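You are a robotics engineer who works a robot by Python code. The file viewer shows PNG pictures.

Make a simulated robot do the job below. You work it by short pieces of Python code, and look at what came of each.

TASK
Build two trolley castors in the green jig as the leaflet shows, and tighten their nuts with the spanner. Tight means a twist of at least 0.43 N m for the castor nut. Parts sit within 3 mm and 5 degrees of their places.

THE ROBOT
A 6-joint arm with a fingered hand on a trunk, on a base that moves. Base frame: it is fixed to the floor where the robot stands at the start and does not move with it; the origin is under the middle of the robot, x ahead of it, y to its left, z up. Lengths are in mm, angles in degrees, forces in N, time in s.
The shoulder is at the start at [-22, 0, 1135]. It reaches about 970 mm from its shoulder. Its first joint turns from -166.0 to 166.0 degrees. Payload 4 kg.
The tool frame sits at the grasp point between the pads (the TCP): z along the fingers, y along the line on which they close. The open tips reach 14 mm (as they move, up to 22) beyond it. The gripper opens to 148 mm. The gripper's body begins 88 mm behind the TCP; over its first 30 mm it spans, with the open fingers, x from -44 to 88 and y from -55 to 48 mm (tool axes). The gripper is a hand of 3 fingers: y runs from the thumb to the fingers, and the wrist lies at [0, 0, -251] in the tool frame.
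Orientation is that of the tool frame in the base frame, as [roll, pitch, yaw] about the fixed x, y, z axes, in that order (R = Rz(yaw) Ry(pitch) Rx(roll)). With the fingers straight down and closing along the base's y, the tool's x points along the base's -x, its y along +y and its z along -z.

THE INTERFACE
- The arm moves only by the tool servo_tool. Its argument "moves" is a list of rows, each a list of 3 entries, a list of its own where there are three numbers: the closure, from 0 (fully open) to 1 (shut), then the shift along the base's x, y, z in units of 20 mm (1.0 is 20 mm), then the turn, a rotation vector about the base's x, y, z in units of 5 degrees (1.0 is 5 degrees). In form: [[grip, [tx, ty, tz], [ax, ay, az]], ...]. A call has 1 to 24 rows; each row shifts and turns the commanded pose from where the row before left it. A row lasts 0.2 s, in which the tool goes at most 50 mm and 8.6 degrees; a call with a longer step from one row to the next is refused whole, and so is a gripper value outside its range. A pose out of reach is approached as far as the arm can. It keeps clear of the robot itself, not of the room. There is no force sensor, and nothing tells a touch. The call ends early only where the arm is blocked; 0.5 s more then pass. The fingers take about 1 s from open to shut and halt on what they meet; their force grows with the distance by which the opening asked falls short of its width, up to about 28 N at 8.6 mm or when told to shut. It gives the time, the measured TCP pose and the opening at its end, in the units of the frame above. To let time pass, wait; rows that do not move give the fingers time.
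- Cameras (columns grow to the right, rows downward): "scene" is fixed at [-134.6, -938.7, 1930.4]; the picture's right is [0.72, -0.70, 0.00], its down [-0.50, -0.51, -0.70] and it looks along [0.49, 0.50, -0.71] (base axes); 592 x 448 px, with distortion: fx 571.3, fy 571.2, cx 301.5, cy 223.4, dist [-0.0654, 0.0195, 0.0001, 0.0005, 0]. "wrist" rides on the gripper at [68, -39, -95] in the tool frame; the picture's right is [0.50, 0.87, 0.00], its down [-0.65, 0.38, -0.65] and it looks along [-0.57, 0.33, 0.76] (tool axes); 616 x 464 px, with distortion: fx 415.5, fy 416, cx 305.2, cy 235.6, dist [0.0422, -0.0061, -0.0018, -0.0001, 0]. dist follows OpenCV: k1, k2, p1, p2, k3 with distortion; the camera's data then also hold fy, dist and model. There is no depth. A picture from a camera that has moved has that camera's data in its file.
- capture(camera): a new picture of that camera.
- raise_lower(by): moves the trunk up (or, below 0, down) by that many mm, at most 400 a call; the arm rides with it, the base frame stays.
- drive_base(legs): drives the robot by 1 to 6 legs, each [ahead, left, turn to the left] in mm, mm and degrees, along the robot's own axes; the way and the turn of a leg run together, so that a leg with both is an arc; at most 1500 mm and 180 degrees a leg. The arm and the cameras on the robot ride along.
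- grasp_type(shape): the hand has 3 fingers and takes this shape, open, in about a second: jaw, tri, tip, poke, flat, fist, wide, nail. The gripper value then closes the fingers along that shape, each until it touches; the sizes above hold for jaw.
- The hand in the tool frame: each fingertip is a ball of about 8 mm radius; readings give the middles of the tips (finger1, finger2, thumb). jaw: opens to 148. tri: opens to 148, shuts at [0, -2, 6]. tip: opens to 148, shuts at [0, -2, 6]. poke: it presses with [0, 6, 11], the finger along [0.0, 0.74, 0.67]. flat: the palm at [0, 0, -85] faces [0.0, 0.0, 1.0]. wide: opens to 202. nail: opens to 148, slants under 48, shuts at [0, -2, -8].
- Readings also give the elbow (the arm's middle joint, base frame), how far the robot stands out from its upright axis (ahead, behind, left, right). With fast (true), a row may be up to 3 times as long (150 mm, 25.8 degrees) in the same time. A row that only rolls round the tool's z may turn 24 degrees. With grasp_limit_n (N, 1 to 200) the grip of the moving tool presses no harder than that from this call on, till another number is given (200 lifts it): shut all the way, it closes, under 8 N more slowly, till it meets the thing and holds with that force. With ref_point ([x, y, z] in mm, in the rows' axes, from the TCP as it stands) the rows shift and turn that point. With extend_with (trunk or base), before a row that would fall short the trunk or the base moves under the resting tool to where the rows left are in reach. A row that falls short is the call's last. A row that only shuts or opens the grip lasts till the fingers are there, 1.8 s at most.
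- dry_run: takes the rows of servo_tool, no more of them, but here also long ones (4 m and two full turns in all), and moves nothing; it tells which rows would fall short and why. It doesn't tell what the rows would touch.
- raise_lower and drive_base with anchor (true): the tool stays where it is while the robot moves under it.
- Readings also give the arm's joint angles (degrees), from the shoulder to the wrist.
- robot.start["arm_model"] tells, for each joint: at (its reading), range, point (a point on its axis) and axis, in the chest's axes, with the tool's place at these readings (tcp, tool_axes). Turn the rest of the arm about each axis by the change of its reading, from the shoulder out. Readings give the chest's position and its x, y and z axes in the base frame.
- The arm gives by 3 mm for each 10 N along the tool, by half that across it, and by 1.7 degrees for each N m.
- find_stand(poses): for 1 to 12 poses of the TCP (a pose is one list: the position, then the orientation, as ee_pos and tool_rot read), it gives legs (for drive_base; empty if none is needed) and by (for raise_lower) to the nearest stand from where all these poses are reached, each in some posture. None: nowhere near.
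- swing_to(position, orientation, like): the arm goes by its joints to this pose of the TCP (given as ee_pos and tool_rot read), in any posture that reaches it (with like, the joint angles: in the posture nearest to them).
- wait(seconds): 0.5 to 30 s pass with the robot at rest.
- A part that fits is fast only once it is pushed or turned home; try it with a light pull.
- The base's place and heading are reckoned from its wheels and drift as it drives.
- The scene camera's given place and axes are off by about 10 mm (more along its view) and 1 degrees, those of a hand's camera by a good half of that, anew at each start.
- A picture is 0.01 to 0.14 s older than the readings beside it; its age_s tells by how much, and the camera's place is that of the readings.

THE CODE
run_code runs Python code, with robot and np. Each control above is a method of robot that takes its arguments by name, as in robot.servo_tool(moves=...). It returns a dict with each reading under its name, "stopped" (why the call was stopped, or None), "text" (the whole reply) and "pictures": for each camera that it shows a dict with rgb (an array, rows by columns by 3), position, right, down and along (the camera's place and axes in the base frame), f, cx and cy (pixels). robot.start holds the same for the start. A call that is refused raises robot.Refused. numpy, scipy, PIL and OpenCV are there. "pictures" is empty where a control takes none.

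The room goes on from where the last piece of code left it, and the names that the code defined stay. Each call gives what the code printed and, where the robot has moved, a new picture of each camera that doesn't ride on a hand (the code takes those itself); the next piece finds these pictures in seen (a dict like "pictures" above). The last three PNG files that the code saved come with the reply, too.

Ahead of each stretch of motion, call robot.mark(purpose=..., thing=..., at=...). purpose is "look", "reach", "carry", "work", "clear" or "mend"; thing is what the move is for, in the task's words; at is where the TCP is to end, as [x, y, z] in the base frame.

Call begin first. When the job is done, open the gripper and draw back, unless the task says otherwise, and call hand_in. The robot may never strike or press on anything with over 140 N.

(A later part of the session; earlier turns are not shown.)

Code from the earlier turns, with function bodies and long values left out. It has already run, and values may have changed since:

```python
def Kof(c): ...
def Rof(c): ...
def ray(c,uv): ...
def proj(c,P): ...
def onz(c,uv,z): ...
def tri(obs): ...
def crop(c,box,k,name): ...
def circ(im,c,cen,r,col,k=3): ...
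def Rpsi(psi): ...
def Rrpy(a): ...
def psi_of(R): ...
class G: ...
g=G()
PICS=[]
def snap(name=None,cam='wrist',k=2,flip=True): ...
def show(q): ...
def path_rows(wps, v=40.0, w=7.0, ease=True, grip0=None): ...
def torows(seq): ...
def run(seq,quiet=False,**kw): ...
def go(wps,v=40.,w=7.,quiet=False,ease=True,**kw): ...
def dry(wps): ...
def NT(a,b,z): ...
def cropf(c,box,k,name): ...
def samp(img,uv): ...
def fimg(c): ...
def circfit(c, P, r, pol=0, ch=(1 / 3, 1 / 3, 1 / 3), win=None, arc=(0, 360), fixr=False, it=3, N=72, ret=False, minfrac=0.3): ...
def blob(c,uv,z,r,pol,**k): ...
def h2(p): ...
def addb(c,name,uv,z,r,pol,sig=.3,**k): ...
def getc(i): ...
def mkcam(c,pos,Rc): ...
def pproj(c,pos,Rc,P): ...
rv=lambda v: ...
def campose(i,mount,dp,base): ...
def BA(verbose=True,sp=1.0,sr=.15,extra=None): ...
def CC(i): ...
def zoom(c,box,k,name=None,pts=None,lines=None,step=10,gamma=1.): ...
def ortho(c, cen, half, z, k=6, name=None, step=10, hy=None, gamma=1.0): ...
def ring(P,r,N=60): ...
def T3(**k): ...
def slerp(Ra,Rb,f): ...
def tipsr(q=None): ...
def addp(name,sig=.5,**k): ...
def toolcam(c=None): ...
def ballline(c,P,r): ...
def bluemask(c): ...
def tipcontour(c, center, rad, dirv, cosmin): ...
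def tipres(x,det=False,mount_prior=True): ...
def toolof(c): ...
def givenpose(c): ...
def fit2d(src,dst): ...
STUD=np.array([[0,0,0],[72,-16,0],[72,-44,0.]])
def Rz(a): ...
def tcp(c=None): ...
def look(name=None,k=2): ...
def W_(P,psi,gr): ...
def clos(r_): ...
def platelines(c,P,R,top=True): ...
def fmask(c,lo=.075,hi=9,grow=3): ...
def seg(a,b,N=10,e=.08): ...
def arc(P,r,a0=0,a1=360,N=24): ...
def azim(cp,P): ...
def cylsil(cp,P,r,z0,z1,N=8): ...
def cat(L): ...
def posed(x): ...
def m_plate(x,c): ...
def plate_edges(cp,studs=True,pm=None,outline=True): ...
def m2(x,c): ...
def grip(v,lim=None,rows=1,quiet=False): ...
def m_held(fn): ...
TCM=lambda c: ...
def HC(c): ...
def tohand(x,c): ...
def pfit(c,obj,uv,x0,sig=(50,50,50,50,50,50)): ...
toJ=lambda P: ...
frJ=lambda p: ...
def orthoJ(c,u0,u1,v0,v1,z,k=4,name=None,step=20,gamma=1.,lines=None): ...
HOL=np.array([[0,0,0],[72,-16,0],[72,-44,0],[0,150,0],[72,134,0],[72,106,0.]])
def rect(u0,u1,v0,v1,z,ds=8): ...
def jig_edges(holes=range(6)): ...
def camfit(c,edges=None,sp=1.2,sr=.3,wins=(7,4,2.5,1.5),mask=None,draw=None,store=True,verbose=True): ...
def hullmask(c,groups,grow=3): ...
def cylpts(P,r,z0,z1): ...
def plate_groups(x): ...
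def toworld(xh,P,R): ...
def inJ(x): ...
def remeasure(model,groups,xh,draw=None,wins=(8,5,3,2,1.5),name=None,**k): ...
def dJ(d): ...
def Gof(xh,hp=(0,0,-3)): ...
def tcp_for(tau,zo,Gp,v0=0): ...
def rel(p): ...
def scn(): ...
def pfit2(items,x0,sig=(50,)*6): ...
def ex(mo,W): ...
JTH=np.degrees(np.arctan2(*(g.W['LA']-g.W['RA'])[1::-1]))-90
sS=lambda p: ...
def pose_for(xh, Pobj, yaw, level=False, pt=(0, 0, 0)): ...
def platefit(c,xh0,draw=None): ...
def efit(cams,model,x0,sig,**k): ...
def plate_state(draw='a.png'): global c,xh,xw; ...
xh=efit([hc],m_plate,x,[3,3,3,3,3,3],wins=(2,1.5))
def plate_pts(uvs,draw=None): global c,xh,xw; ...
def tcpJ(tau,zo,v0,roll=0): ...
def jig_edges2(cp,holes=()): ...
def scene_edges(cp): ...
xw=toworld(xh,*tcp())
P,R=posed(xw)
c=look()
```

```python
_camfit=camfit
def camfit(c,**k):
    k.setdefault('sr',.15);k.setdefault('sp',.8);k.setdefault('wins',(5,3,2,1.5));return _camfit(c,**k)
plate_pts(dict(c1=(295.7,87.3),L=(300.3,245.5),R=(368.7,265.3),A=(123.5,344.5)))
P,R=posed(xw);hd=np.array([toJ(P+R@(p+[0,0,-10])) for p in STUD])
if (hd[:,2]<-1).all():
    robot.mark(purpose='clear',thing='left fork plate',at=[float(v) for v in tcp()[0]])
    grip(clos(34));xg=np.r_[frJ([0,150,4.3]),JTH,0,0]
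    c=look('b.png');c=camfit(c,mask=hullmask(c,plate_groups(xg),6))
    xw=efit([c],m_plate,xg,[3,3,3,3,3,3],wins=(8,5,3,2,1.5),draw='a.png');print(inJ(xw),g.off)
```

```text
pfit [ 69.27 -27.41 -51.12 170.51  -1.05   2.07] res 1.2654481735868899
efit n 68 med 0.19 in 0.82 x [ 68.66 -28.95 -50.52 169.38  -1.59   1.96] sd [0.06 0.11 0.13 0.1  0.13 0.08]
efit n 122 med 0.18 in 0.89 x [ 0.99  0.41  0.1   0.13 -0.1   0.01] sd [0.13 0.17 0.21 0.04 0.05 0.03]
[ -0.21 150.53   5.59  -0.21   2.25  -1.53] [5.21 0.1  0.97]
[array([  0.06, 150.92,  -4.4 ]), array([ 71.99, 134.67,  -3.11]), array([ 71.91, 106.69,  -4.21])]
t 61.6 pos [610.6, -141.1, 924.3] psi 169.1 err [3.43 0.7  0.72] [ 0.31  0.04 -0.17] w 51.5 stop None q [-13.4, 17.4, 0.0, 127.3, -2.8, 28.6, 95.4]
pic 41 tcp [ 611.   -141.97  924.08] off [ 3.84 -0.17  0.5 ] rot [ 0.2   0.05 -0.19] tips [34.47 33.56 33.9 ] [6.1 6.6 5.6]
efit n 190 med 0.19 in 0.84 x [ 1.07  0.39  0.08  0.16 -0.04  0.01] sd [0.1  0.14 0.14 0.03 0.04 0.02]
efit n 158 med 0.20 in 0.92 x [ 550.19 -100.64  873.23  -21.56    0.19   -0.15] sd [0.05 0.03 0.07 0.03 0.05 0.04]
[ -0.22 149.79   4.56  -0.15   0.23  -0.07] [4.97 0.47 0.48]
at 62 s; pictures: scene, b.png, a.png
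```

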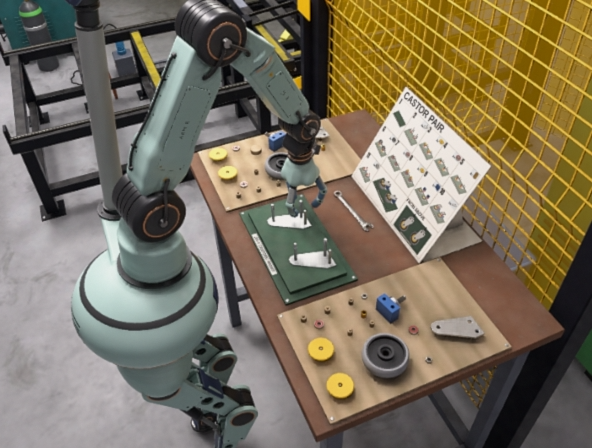

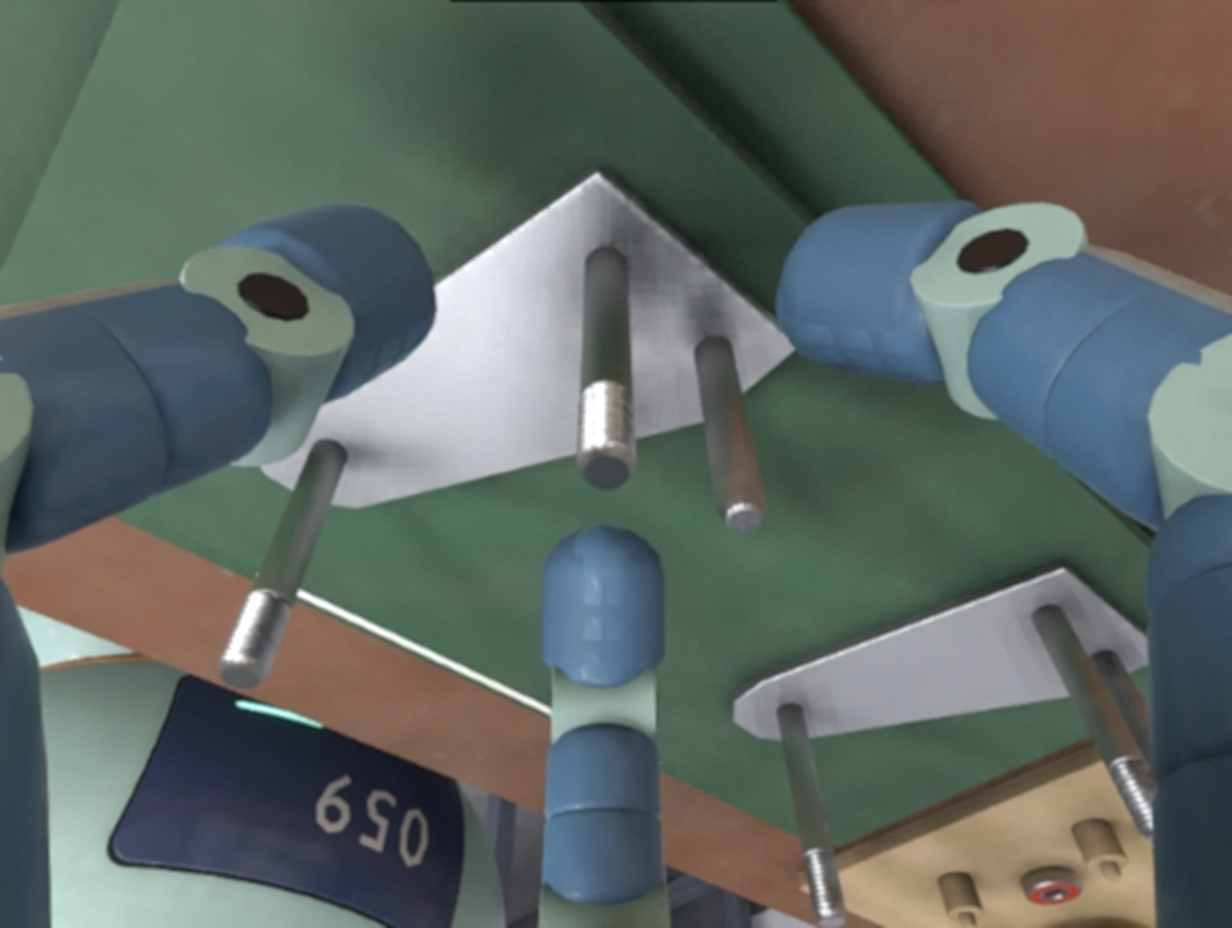

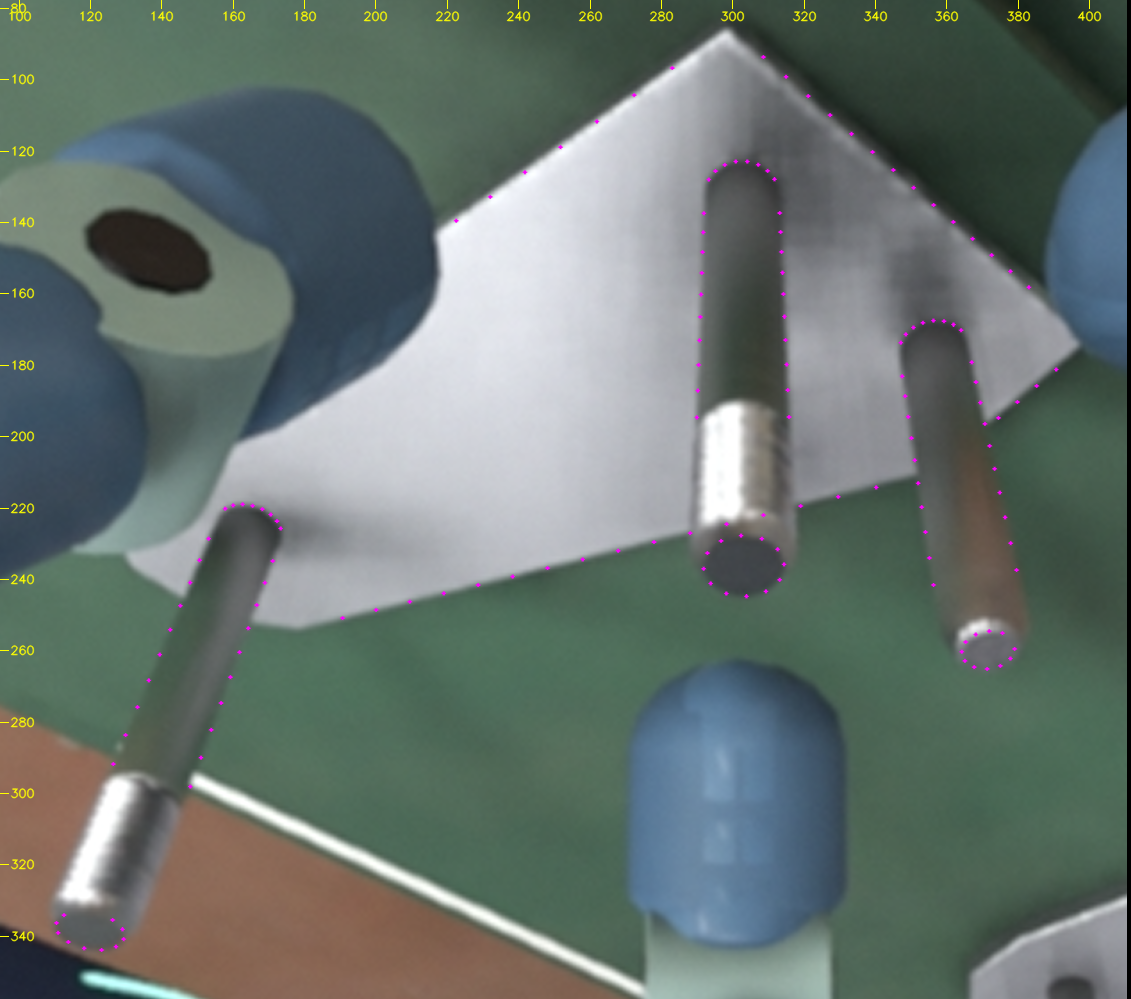

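```python
g.plates['L']=np.array([-.22,149.79,4.3,-.15,0,0])
SC=CC('S')
sR=lambda p:np.array([270,250])+(np.array(p,float)+.5)/6-.5
PT={}
def tt(nm,**k):
    P,e=T3(**k);PT[nm]=P;print(nm,P,toJ(P),np.round(e,1).tolist())
tt('Ry1',S=sR((305,590)),p1=h2((415,284)),p24=h2((951,866)),p17=h2((951,740)))
tt('Ry2',S=sR((421,807)),p1=h2((174,165)))
tt('Ly1',S=sS((301,535)),p33=h2((180,811)),W0=(377,427))
tt('Ly2',S=sS((224,386)),W0=(406,444.5))
tt('Rb1',S=sR((295,441)),p1=h2((534,382)),p24=h2((866,741)),p17=h2((873,616)))
tt('Rb2',S=sR((861,477)),p1=h2((220,546)),p4=h2((40,93)),p7=h2((40,112)))
tt('Lb1',S=sS((430,632)),p33=h2((290,721)),p34=h2((215,824)),p1=h2((1216,708)))
tt('Lb2',S=sS((370,343)),W0=(381,453.5))
tt('Rsp',S=sR((563,371)),p1=h2((412,516)))
tt('Lsp',p25=h2((160,33)),S=(322.7,145.3))
tt('Rn1',S=sR((566,273)),p1=h2((476,564)),p4=h2((407,46)),p17=h2((1170,306)))
tt('Rn2',S=sR((953,656)),p1=h2((62,478)))
tt('Ln1',S=sS((980,514)),p25=h2((341,445)),p30=h2((250,682)))
tt('Ln2',S=sS((960,360)),p25=h2((53,143)))
tt('Rw',S=sR((693,612)),p1=h2((147,431)))
tt('Lw',S=sS((735,462)),p25=h2((52,600)),p1=h2((1092,825)))
zoom(PICS[1],(0,20,330,300),4.5,'a.png',step=20)
zoom(PICS[25],(0,200,160,400),6,'b.png',step=20)
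zoom(PICS[24],(420,330,616,464),8,'c.png',step=20)
```

```text
Ry1 [ 354.54 -463.29  875.91] [ -49.98 -259.26    7.23] [[-0.2, 0.1], [0.7, 0.1], [0.3, 0.2], [0.7, -0.1]]
Ry2 [ 319.86 -551.95  877.04] [ -49.91 -354.46    8.37] [[-0.1, 0.1], [0.0, 0.5]]
Ly1 [591.1  142.15 873.62] [-50.76 390.76   4.94] [[-0.3, 0.5], [1.3, -3.0], [0.4, 2.2]]
Ly2 [639.71 248.08 858.55] [-44.18 507.12 -10.12] [[0.3, 0.2], [0.5, 0.3]]
Rb1 [ 404.55 -409.61  863.61] [ -23.02 -191.03   -5.07] [[-0.2, 0.1], [0.1, 0.3], [0.0, 0.2], [0.3, -0.3]]
Rb2 [ 541.54 -569.77  862.68] [ 162.98 -290.13   -5.99] [[-0.1, -0.0], [0.5, -0.2], [-0.5, 0.1], [0.5, 1.0]]
Lb1 [598.77  77.46 863.86] [-20.01 333.33  -4.81] [[0.4, -0.1], [-1.3, -1.9], [1.2, 2.5], [0.8, -0.5]]
Lb2 [697.89 233.39 856.13] [ 15.35 514.69 -12.55] [[-0.2, -0.1], [-0.3, -0.2]]
Rsp [ 493.78 -464.22  872.7 ] [  79.98 -209.29    4.03] [[-0.1, 0.3], [0.2, 0.7]]
Lsp [878.25  34.27 871.07] [255.95 395.14   2.4 ] [[0.4, -0.0], [-0.0, -0.0]]
Rn1 [ 536.26 -429.52  862.88] [ 106.87 -161.48   -5.79] [[-0.0, 0.3], [-0.0, 0.5], [0.2, 0.3], [-0.6, 0.2]]
Rn2 [ 502.63 -641.11  863.28] [ 152.79 -370.75   -5.39] [[-0.1, 0.3], [0.2, 0.5]]
Ln1 [783.5  -13.48 862.12] [185.17 316.1   -6.55] [[-0.1, -0.2], [1.1, 1.2], [-0.0, -2.0]]
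Ln2 [843.81  56.65 861.87] [215.72 403.41  -6.8 ] [[-0.1, -0.1], [0.8, -0.1]]
Rw [ 433.52 -574.98  897.52] [  64.31 -334.41   28.85] [[0.0, -0.1], [-0.0, -0.1]]
Lw [722.03  47.76 887.49] [105.59 350.68  18.82] [[0.5, -0.2], [2.0, -0.1], [1.5, -0.4]]
at 62 s; pictures: a.png, b.png, c.png
```

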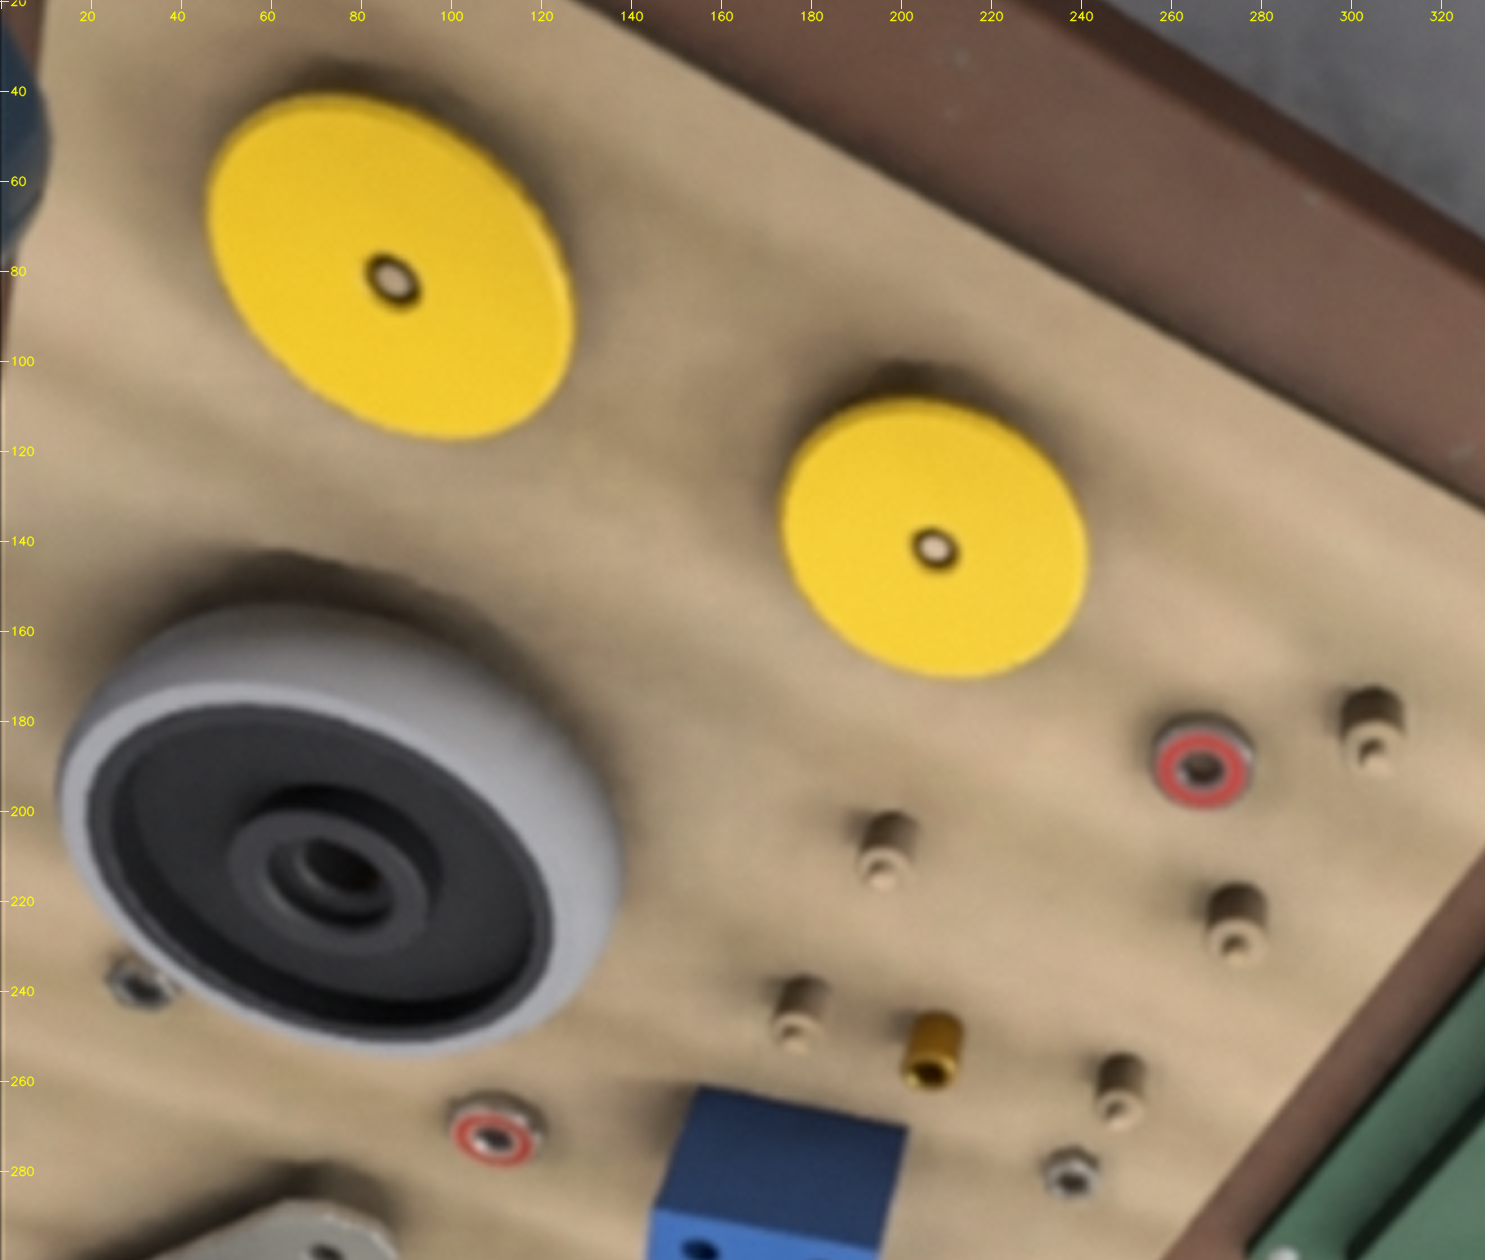

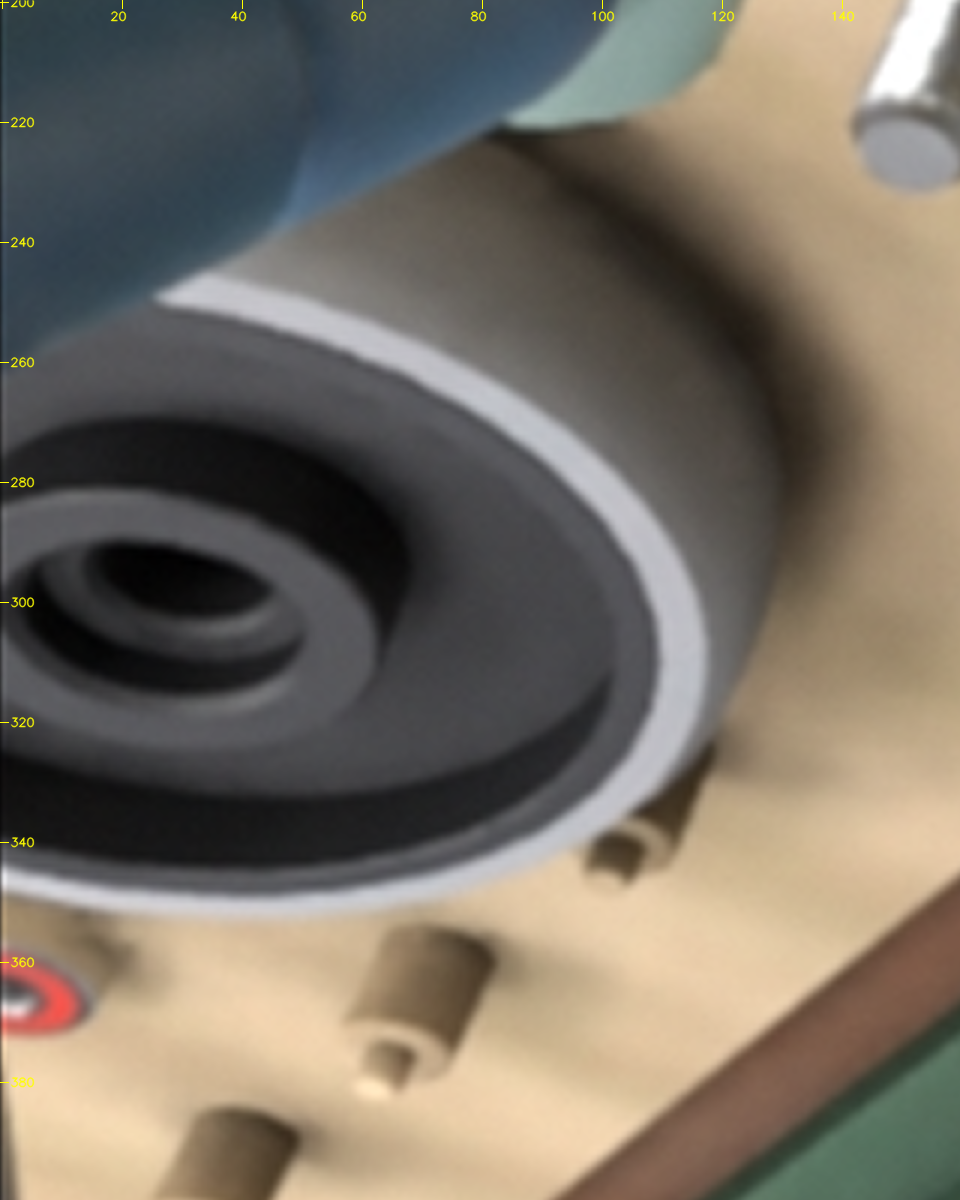

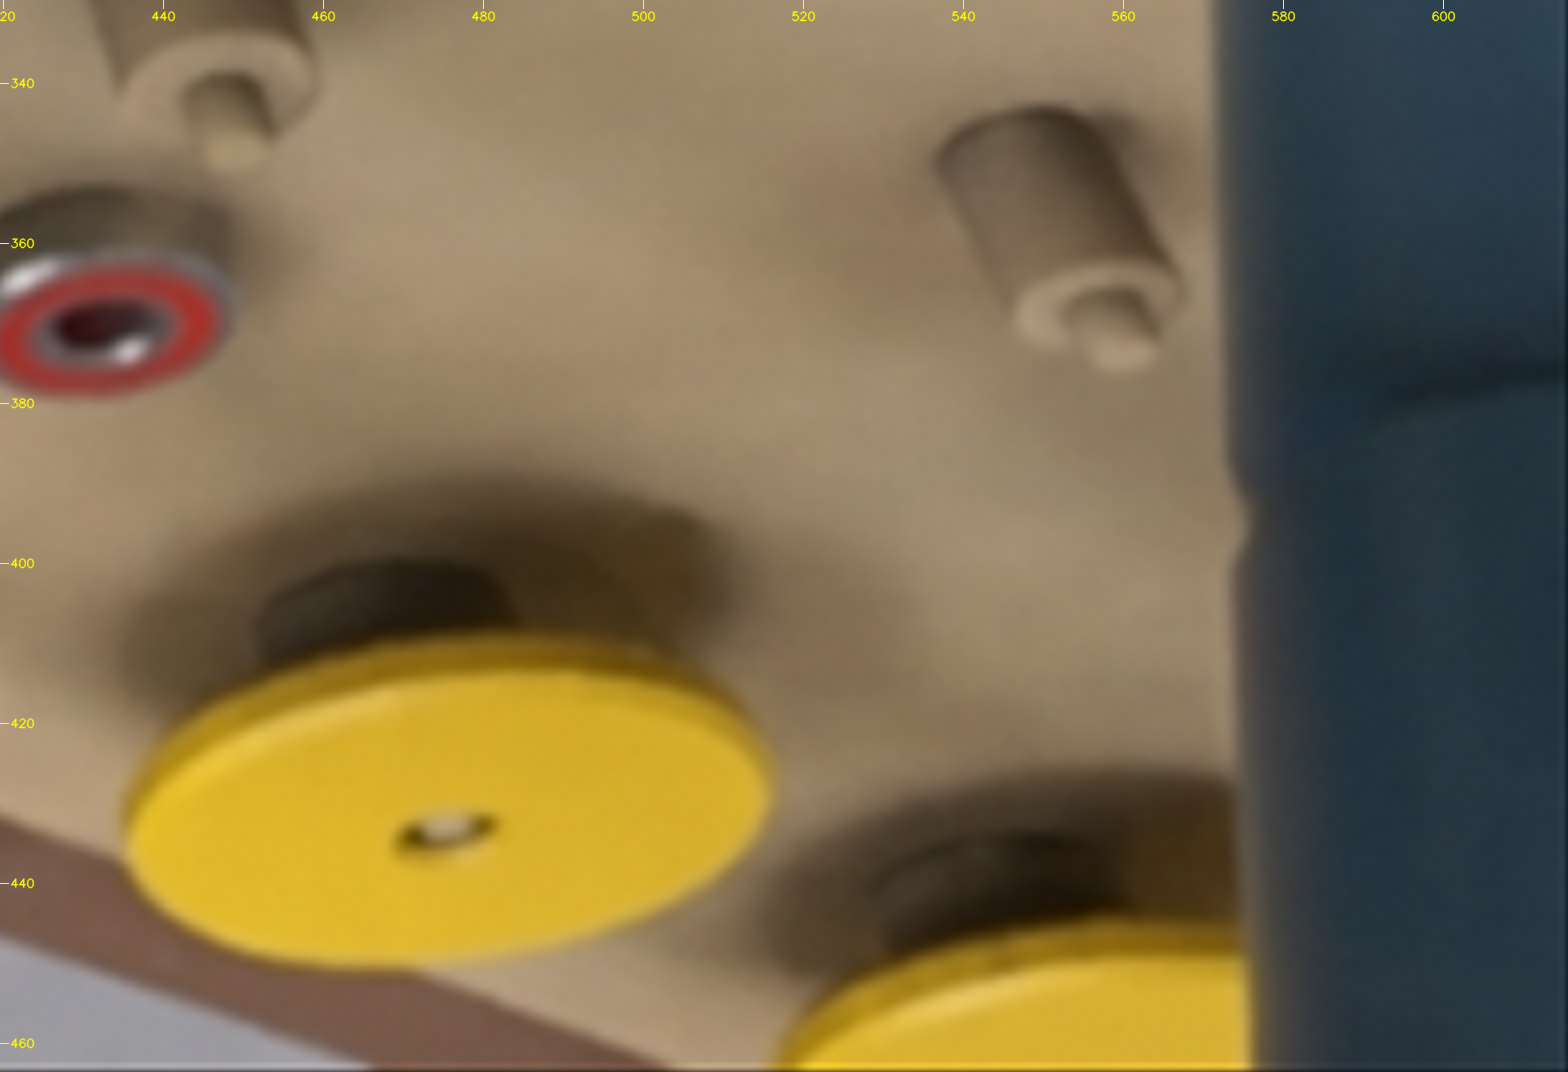

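```python
RING={'guard':dict(R=25.,T=4.,h=4.4)}
def ring_edges(cp,pm):
    a=azim(cp,[0,0,0]);Lz=[arc([0,0,0],pm['R']-pm.get('ch',0),a+95,a+265,24),arc([0,0,-pm['T']+pm.get('cb',0)],pm['R'],a-80,a+80,24)]
    if pm.get('near'): Lz.append(arc([0,0,0],pm['R']-pm.get('ch',0),a-80,a+80,16))
    if pm.get('h'): Lz.append(arc([0,0,0],pm['h'],N=20))
    for r_,z_ in pm.get('circ',[]): Lz.append(arc([0,0,z_],r_,N=28))
    if pm['T']>5 and not pm.get('nosil'): Lz+=cylsil(cp,[0,0,0],pm['R'],-pm['T']+1,-1,5)
    return cat(Lz)
def m_ring(pm):
    def m(x,c):
        P,R=posed(x);p,T=ring_edges(R.T@(c['position']-P),pm);return c,P+p@R.T,T@R.T
    return m
def ring_groups(pm):
    def f(x):
        P,R=posed(x);return [P+cylpts([0,0,0],pm['R'],-pm['T'],0)@R.T]
    return f
def m_guardcal(x,c):
    pm=dict(R=x[3],T=x[4],h=x[5]);p,T=ring_edges(c['position']-x[:3],pm);return c,x[:3]+p,T
xx=efit([CC(1),CC(24),SC],m_guardcal,[*PT['Ry1'],25,4,4.4],[2,2,2,2,1,1],wins=(5,3,2,1.5))
Pq=np.r_[onz(SC,sS((301,535)),876)];print(Pq,toJ(Pq))
PSI=-133.4
robot.mark(purpose='reach',thing='left yellow guard',at=[float(v) for v in Pq+[0,0,4]])
g.off=np.array([3.5,.7,0])
go([(g.P+[0,0,35],g.R,clos(40)),W_(np.r_[Pq[:2]*.85+g.P[:2]*.15,945],PSI,clos(40)),W_(Pq+[0,0,38],PSI,clos(40))],v=36)
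c=look('b.png')
```

```text
efit n 203 med 0.17 in 0.95 x [ 354.15 -463.47  876.44   27.53    1.33    4.28] sd [0.05 0.06 0.06 0.07 0.12 0.06]
[591.53 140.86 876.  ] [-49.89 389.71   7.33]
t 64.5 pos [590.5, 141.4, 912.4] psi -133.5 err [ 2.47  1.24 -1.6 ] [-0.15  0.14 -0.1 ] w 62.8 stop None q [-54.4, 25.7, 0.0, 119.2, -10.9, 31.7, 85.7]
pic 42 tcp [591.47 143.42 914.07] off [3.44 3.26 0.07] rot [ 0.05  0.12 -0.03] tips [39.33 38.95 40.2 ] [5.6 6.  6. ]
at 64 s; pictures: scene, b.png
```

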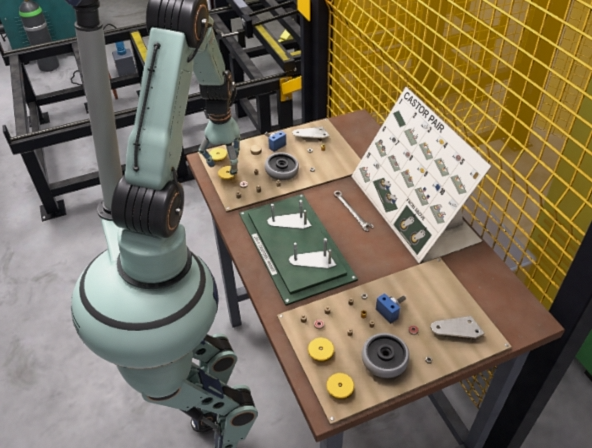

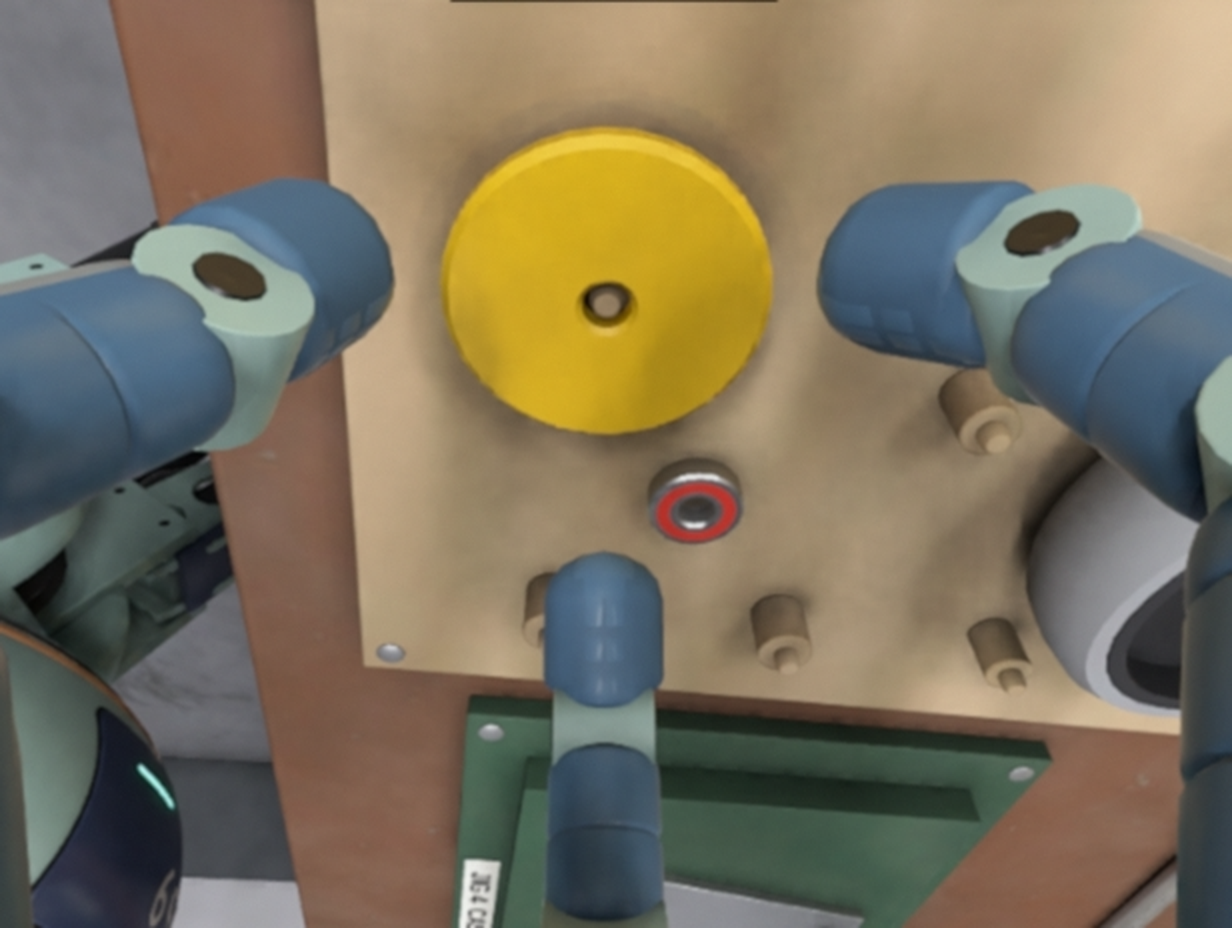

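```python
def gen_edges(cp,spec):
    a=azim(cp,[0,0,0]);Lz=[]
    for r_,z_,a0,a1,N in spec:
        if a0 is None: Lz+=cylsil(cp,[0,0,0],r_,z_,a1,N)
        else: Lz.append(arc([0,0,z_],r_,a+a0,a+a1,N))
    return cat(Lz)
def m_gen(spec):
    def m(x,c):
        P,R=posed(x);p,T=gen_edges(R.T@(c['position']-P),spec);return c,P+p@R.T,T@R.T
    return m
def gspec(R,c1,T,Rt,hc,h,c2): return [(R,-c1,100,260,28),(R,-T,-75,75,28),(Rt,0,-70,70,16),(hc,0,110,250,8),(h,-c2,100,260,10),(hc,0,-80,80,8)]
c=camfit(c)
def mc(x,cc):
    P=x[:3] if cc['id']!=42 else np.r_[x[3:5],x[2]];p,T=gen_edges(cc['position']-P,gspec(*x[5:]));return cc,P+p,T
xx=efit([CC(24),CC(1),c],mc,[354.15,-463.5,876.5,591.3,142,28,1.3,4,26.3,5.3,4.3,1],[2,2,1,3,3,1,.5,1,1,.5,.3,.4],wins=(6,4,2.5,1.5),draw='a.png')
zoom(c,(210,50,400,230),7,'b.png')
```

```text
efit n 123 med 0.25 in 0.83 x [-0.39 -0.35 -1.39 -0.11  0.01 -0.03] sd [0.42 0.19 0.36 0.06 0.06 0.06]
efit n 291 med 0.24 in 0.82 x [ 354.29 -463.5   876.33  591.49  141.76   27.37   -0.14    4.35   27.92
    4.31    4.43    0.28] sd [0.05 0.05 0.07 0.03 0.04 0.04 0.09 0.11 0.05 0.04 0.08 0.13]
at 64 s; pictures: a.png, b.png
```

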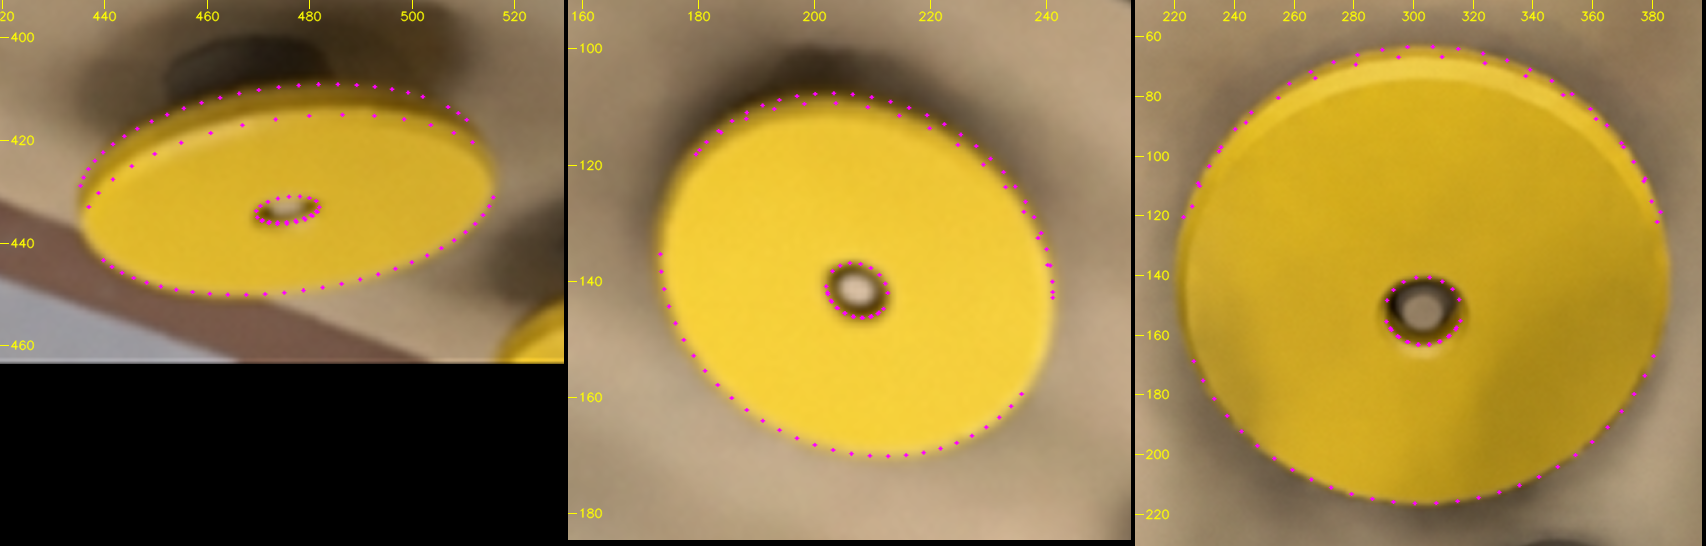

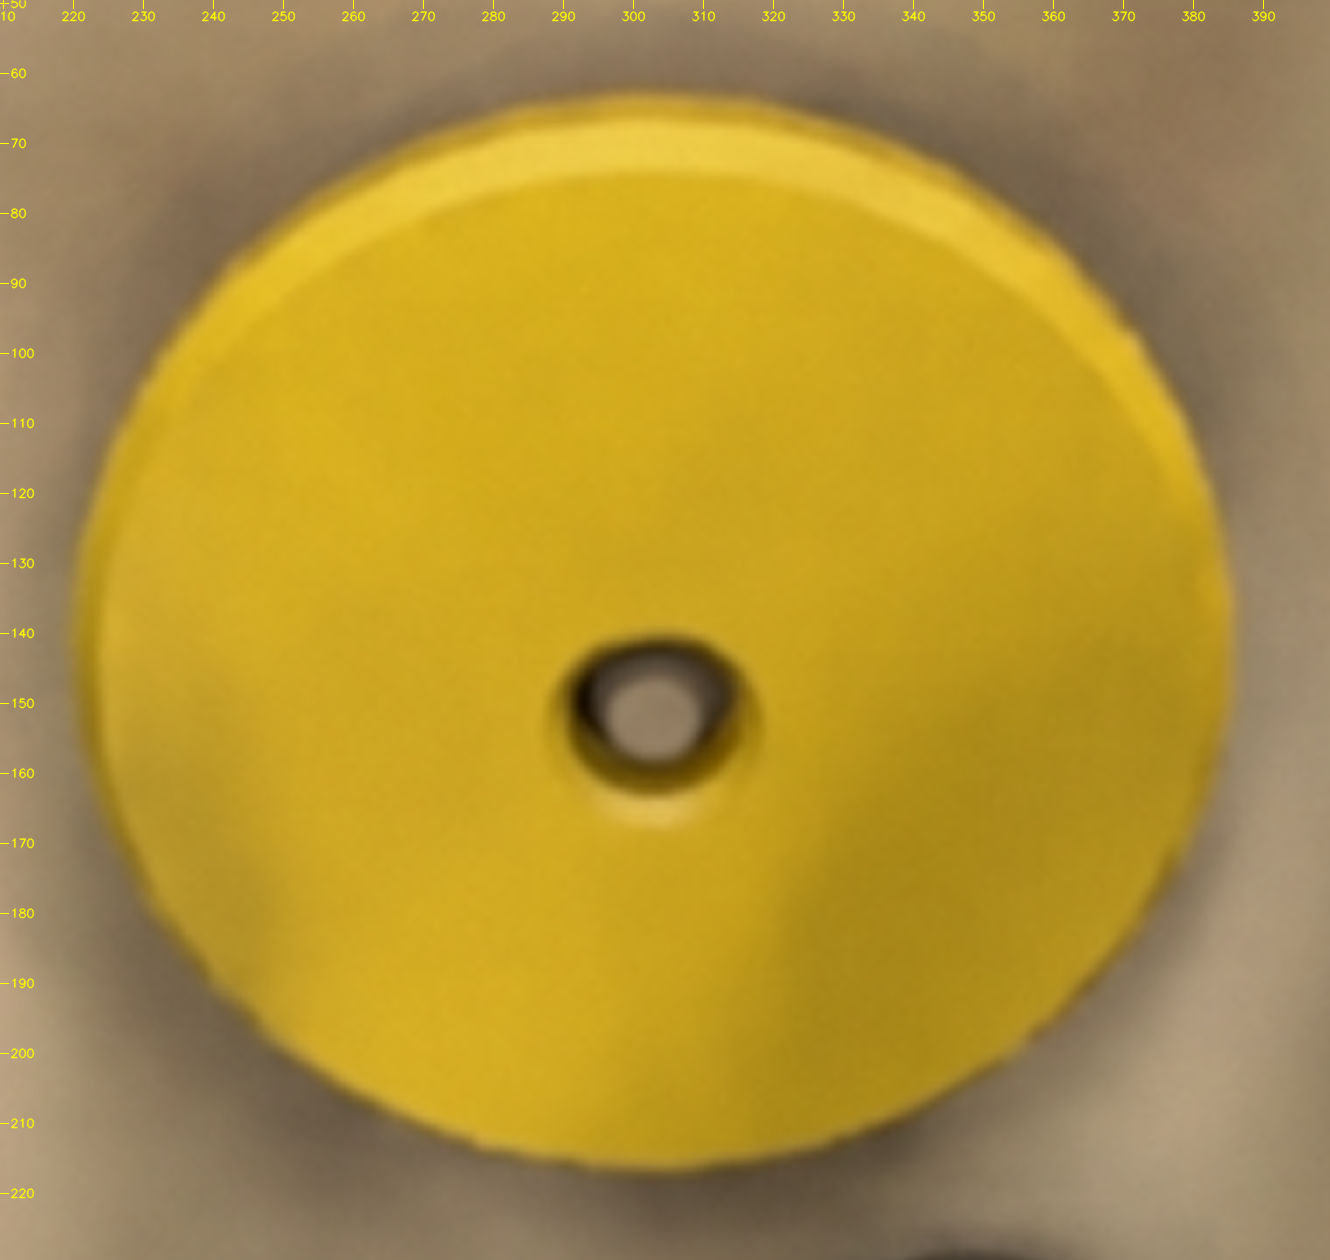

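```python
def gspec(R,c1,T,Rt,hc,h,c2): return [(R,-c1,100,260,28),(R,-T,-70,70,24),(R,-c1,-60,60,12),(Rt,0,-60,60,12),(h,-c2,100,260,12),(h,-c2,-50,50,8)]
xx=efit([CC(24),CC(1),c],mc,[354.3,-463.5,877.6,591.5,141.8,27.5,1.5,5.3,26,5.3,4.2,1.2],[2,2,1,3,3,.5,.3,.5,.5,0,.3,.4],wins=(2,1.5),draw='a.png')
GS=gspec(*xx[5:]);GR=dict(R=xx[5],T=xx[7])
xg=efit([c],m_gen(GS),[xx[3],xx[4],xx[2],0,0,0],[2,2,2,0,0,0],wins=(2,1.5))
```

```text
efit n 269 med 0.19 in 0.79 x [ 354.39 -463.48  877.    591.38  141.51   27.78    1.51    4.63   26.27
    5.3     4.26    0.88] sd [0.05 0.06 0.1  0.03 0.03 0.03 0.11 0.12 0.05 0.   0.04 0.12]
efit n 92 med 0.16 in 0.90 x [591.37 141.48 876.94   0.     0.     0.  ] sd [0.03 0.04 0.1  0.   0.   0.  ]
at 64 s; pictures: a.png
```

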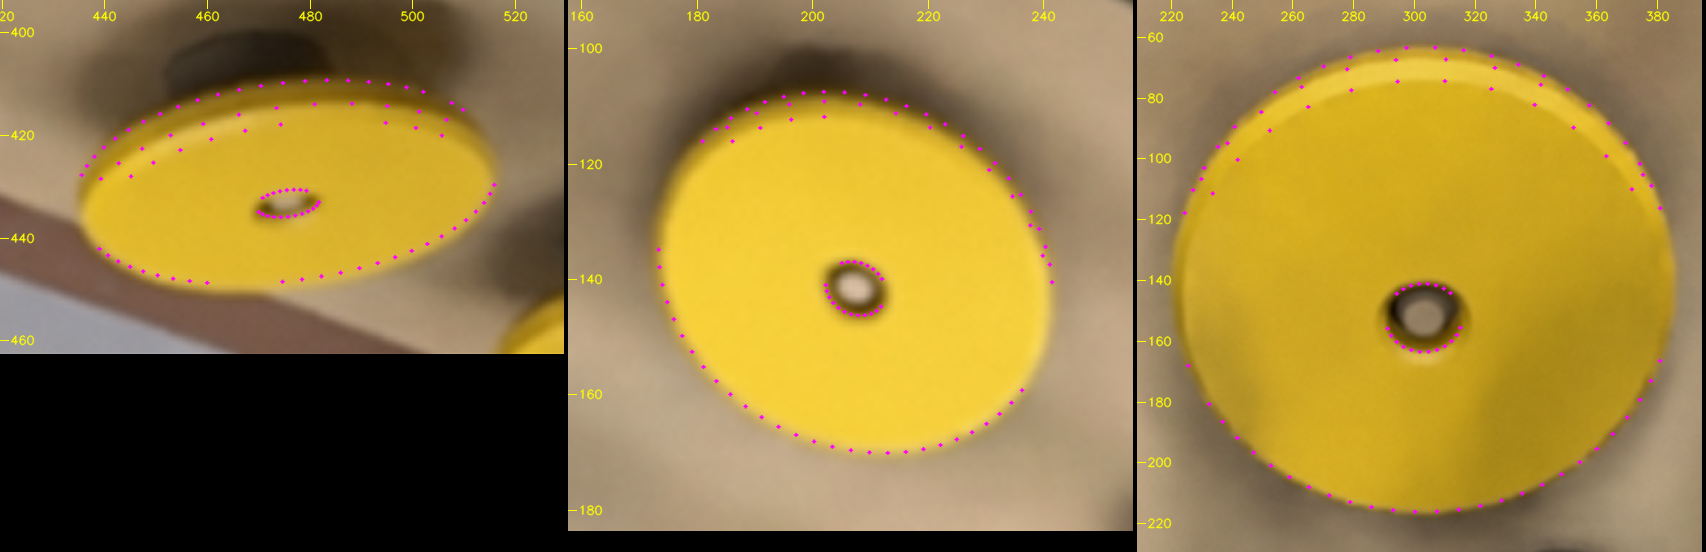

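```python
Pg=xg[:3]+[0,0,3.3]
go([W_(Pg,PSI,g.grip)],v=11)
c=look();xg=efit([c],m_gen(GS),xg,[2,2,2,0,0,0],wins=(8,5,3,2,1.5));print('tcp-part',tcp()[0]-xg[:3])
q=grip(clos(28),8);print(q['fingertips'])
c=look('b.png');xg=efit([c],m_gen(GS),xg,[2,2,2,0,2,2],wins=(8,5,3,2,1.5),draw='a.png');xh=tohand(xg,c);xh[3]=0;print(xh)
```

```text
t 65.6 pos [589.4, 139.5, 882.2] psi -133.5 err [1.03 0.77 0.77] [-0.08  0.21 -0.1 ] w 62.8 stop None q [-53.5, 29.7, 0.0, 119.5, -12.3, 27.3, 86.5]
pic 43 tcp [593.05 139.05 881.65] off [4.68 0.32 0.22] rot [ 0.01  0.19 -0.04] tips [39.33 38.95 40.2 ] [5.6 6.  6. ]
efit n 96 med 0.21 in 0.91 x [592.46 140.15 877.25   0.     0.     0.  ] sd [0.03 0.04 0.07 0.   0.   0.  ]
tcp-part [ 0.59 -1.1   4.4 ]
t 66.4 pos [589.2, 139.6, 882.1] psi -133.5 err [0.83 0.87 0.67] [-0.08  0.21 -0.1 ] w 51.2 stop None q [-53.5, 29.7, 0.0, 119.6, -12.3, 27.3, 86.5]
[[28.9, 17.3, 4.6], [-28.1, 16.1, 6.3], [0.0, -33.3, 5.7]]
pic 44 tcp [592.86 139.17 881.43] off [4.49 0.44 0.01] rot [ 0.02  0.19 -0.03] tips [33.68 32.39 33.3 ] [4.6 6.3 5.7]
efit n 80 med 0.20 in 0.95 x [592.97 139.01 877.52   0.     0.64   0.23] sd [0.04 0.09 0.15 0.   0.21 0.15]
[ 0.03  0.2  -3.91  0.   -0.45  0.42]
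at 66 s; pictures: scene, b.png, a.png
```

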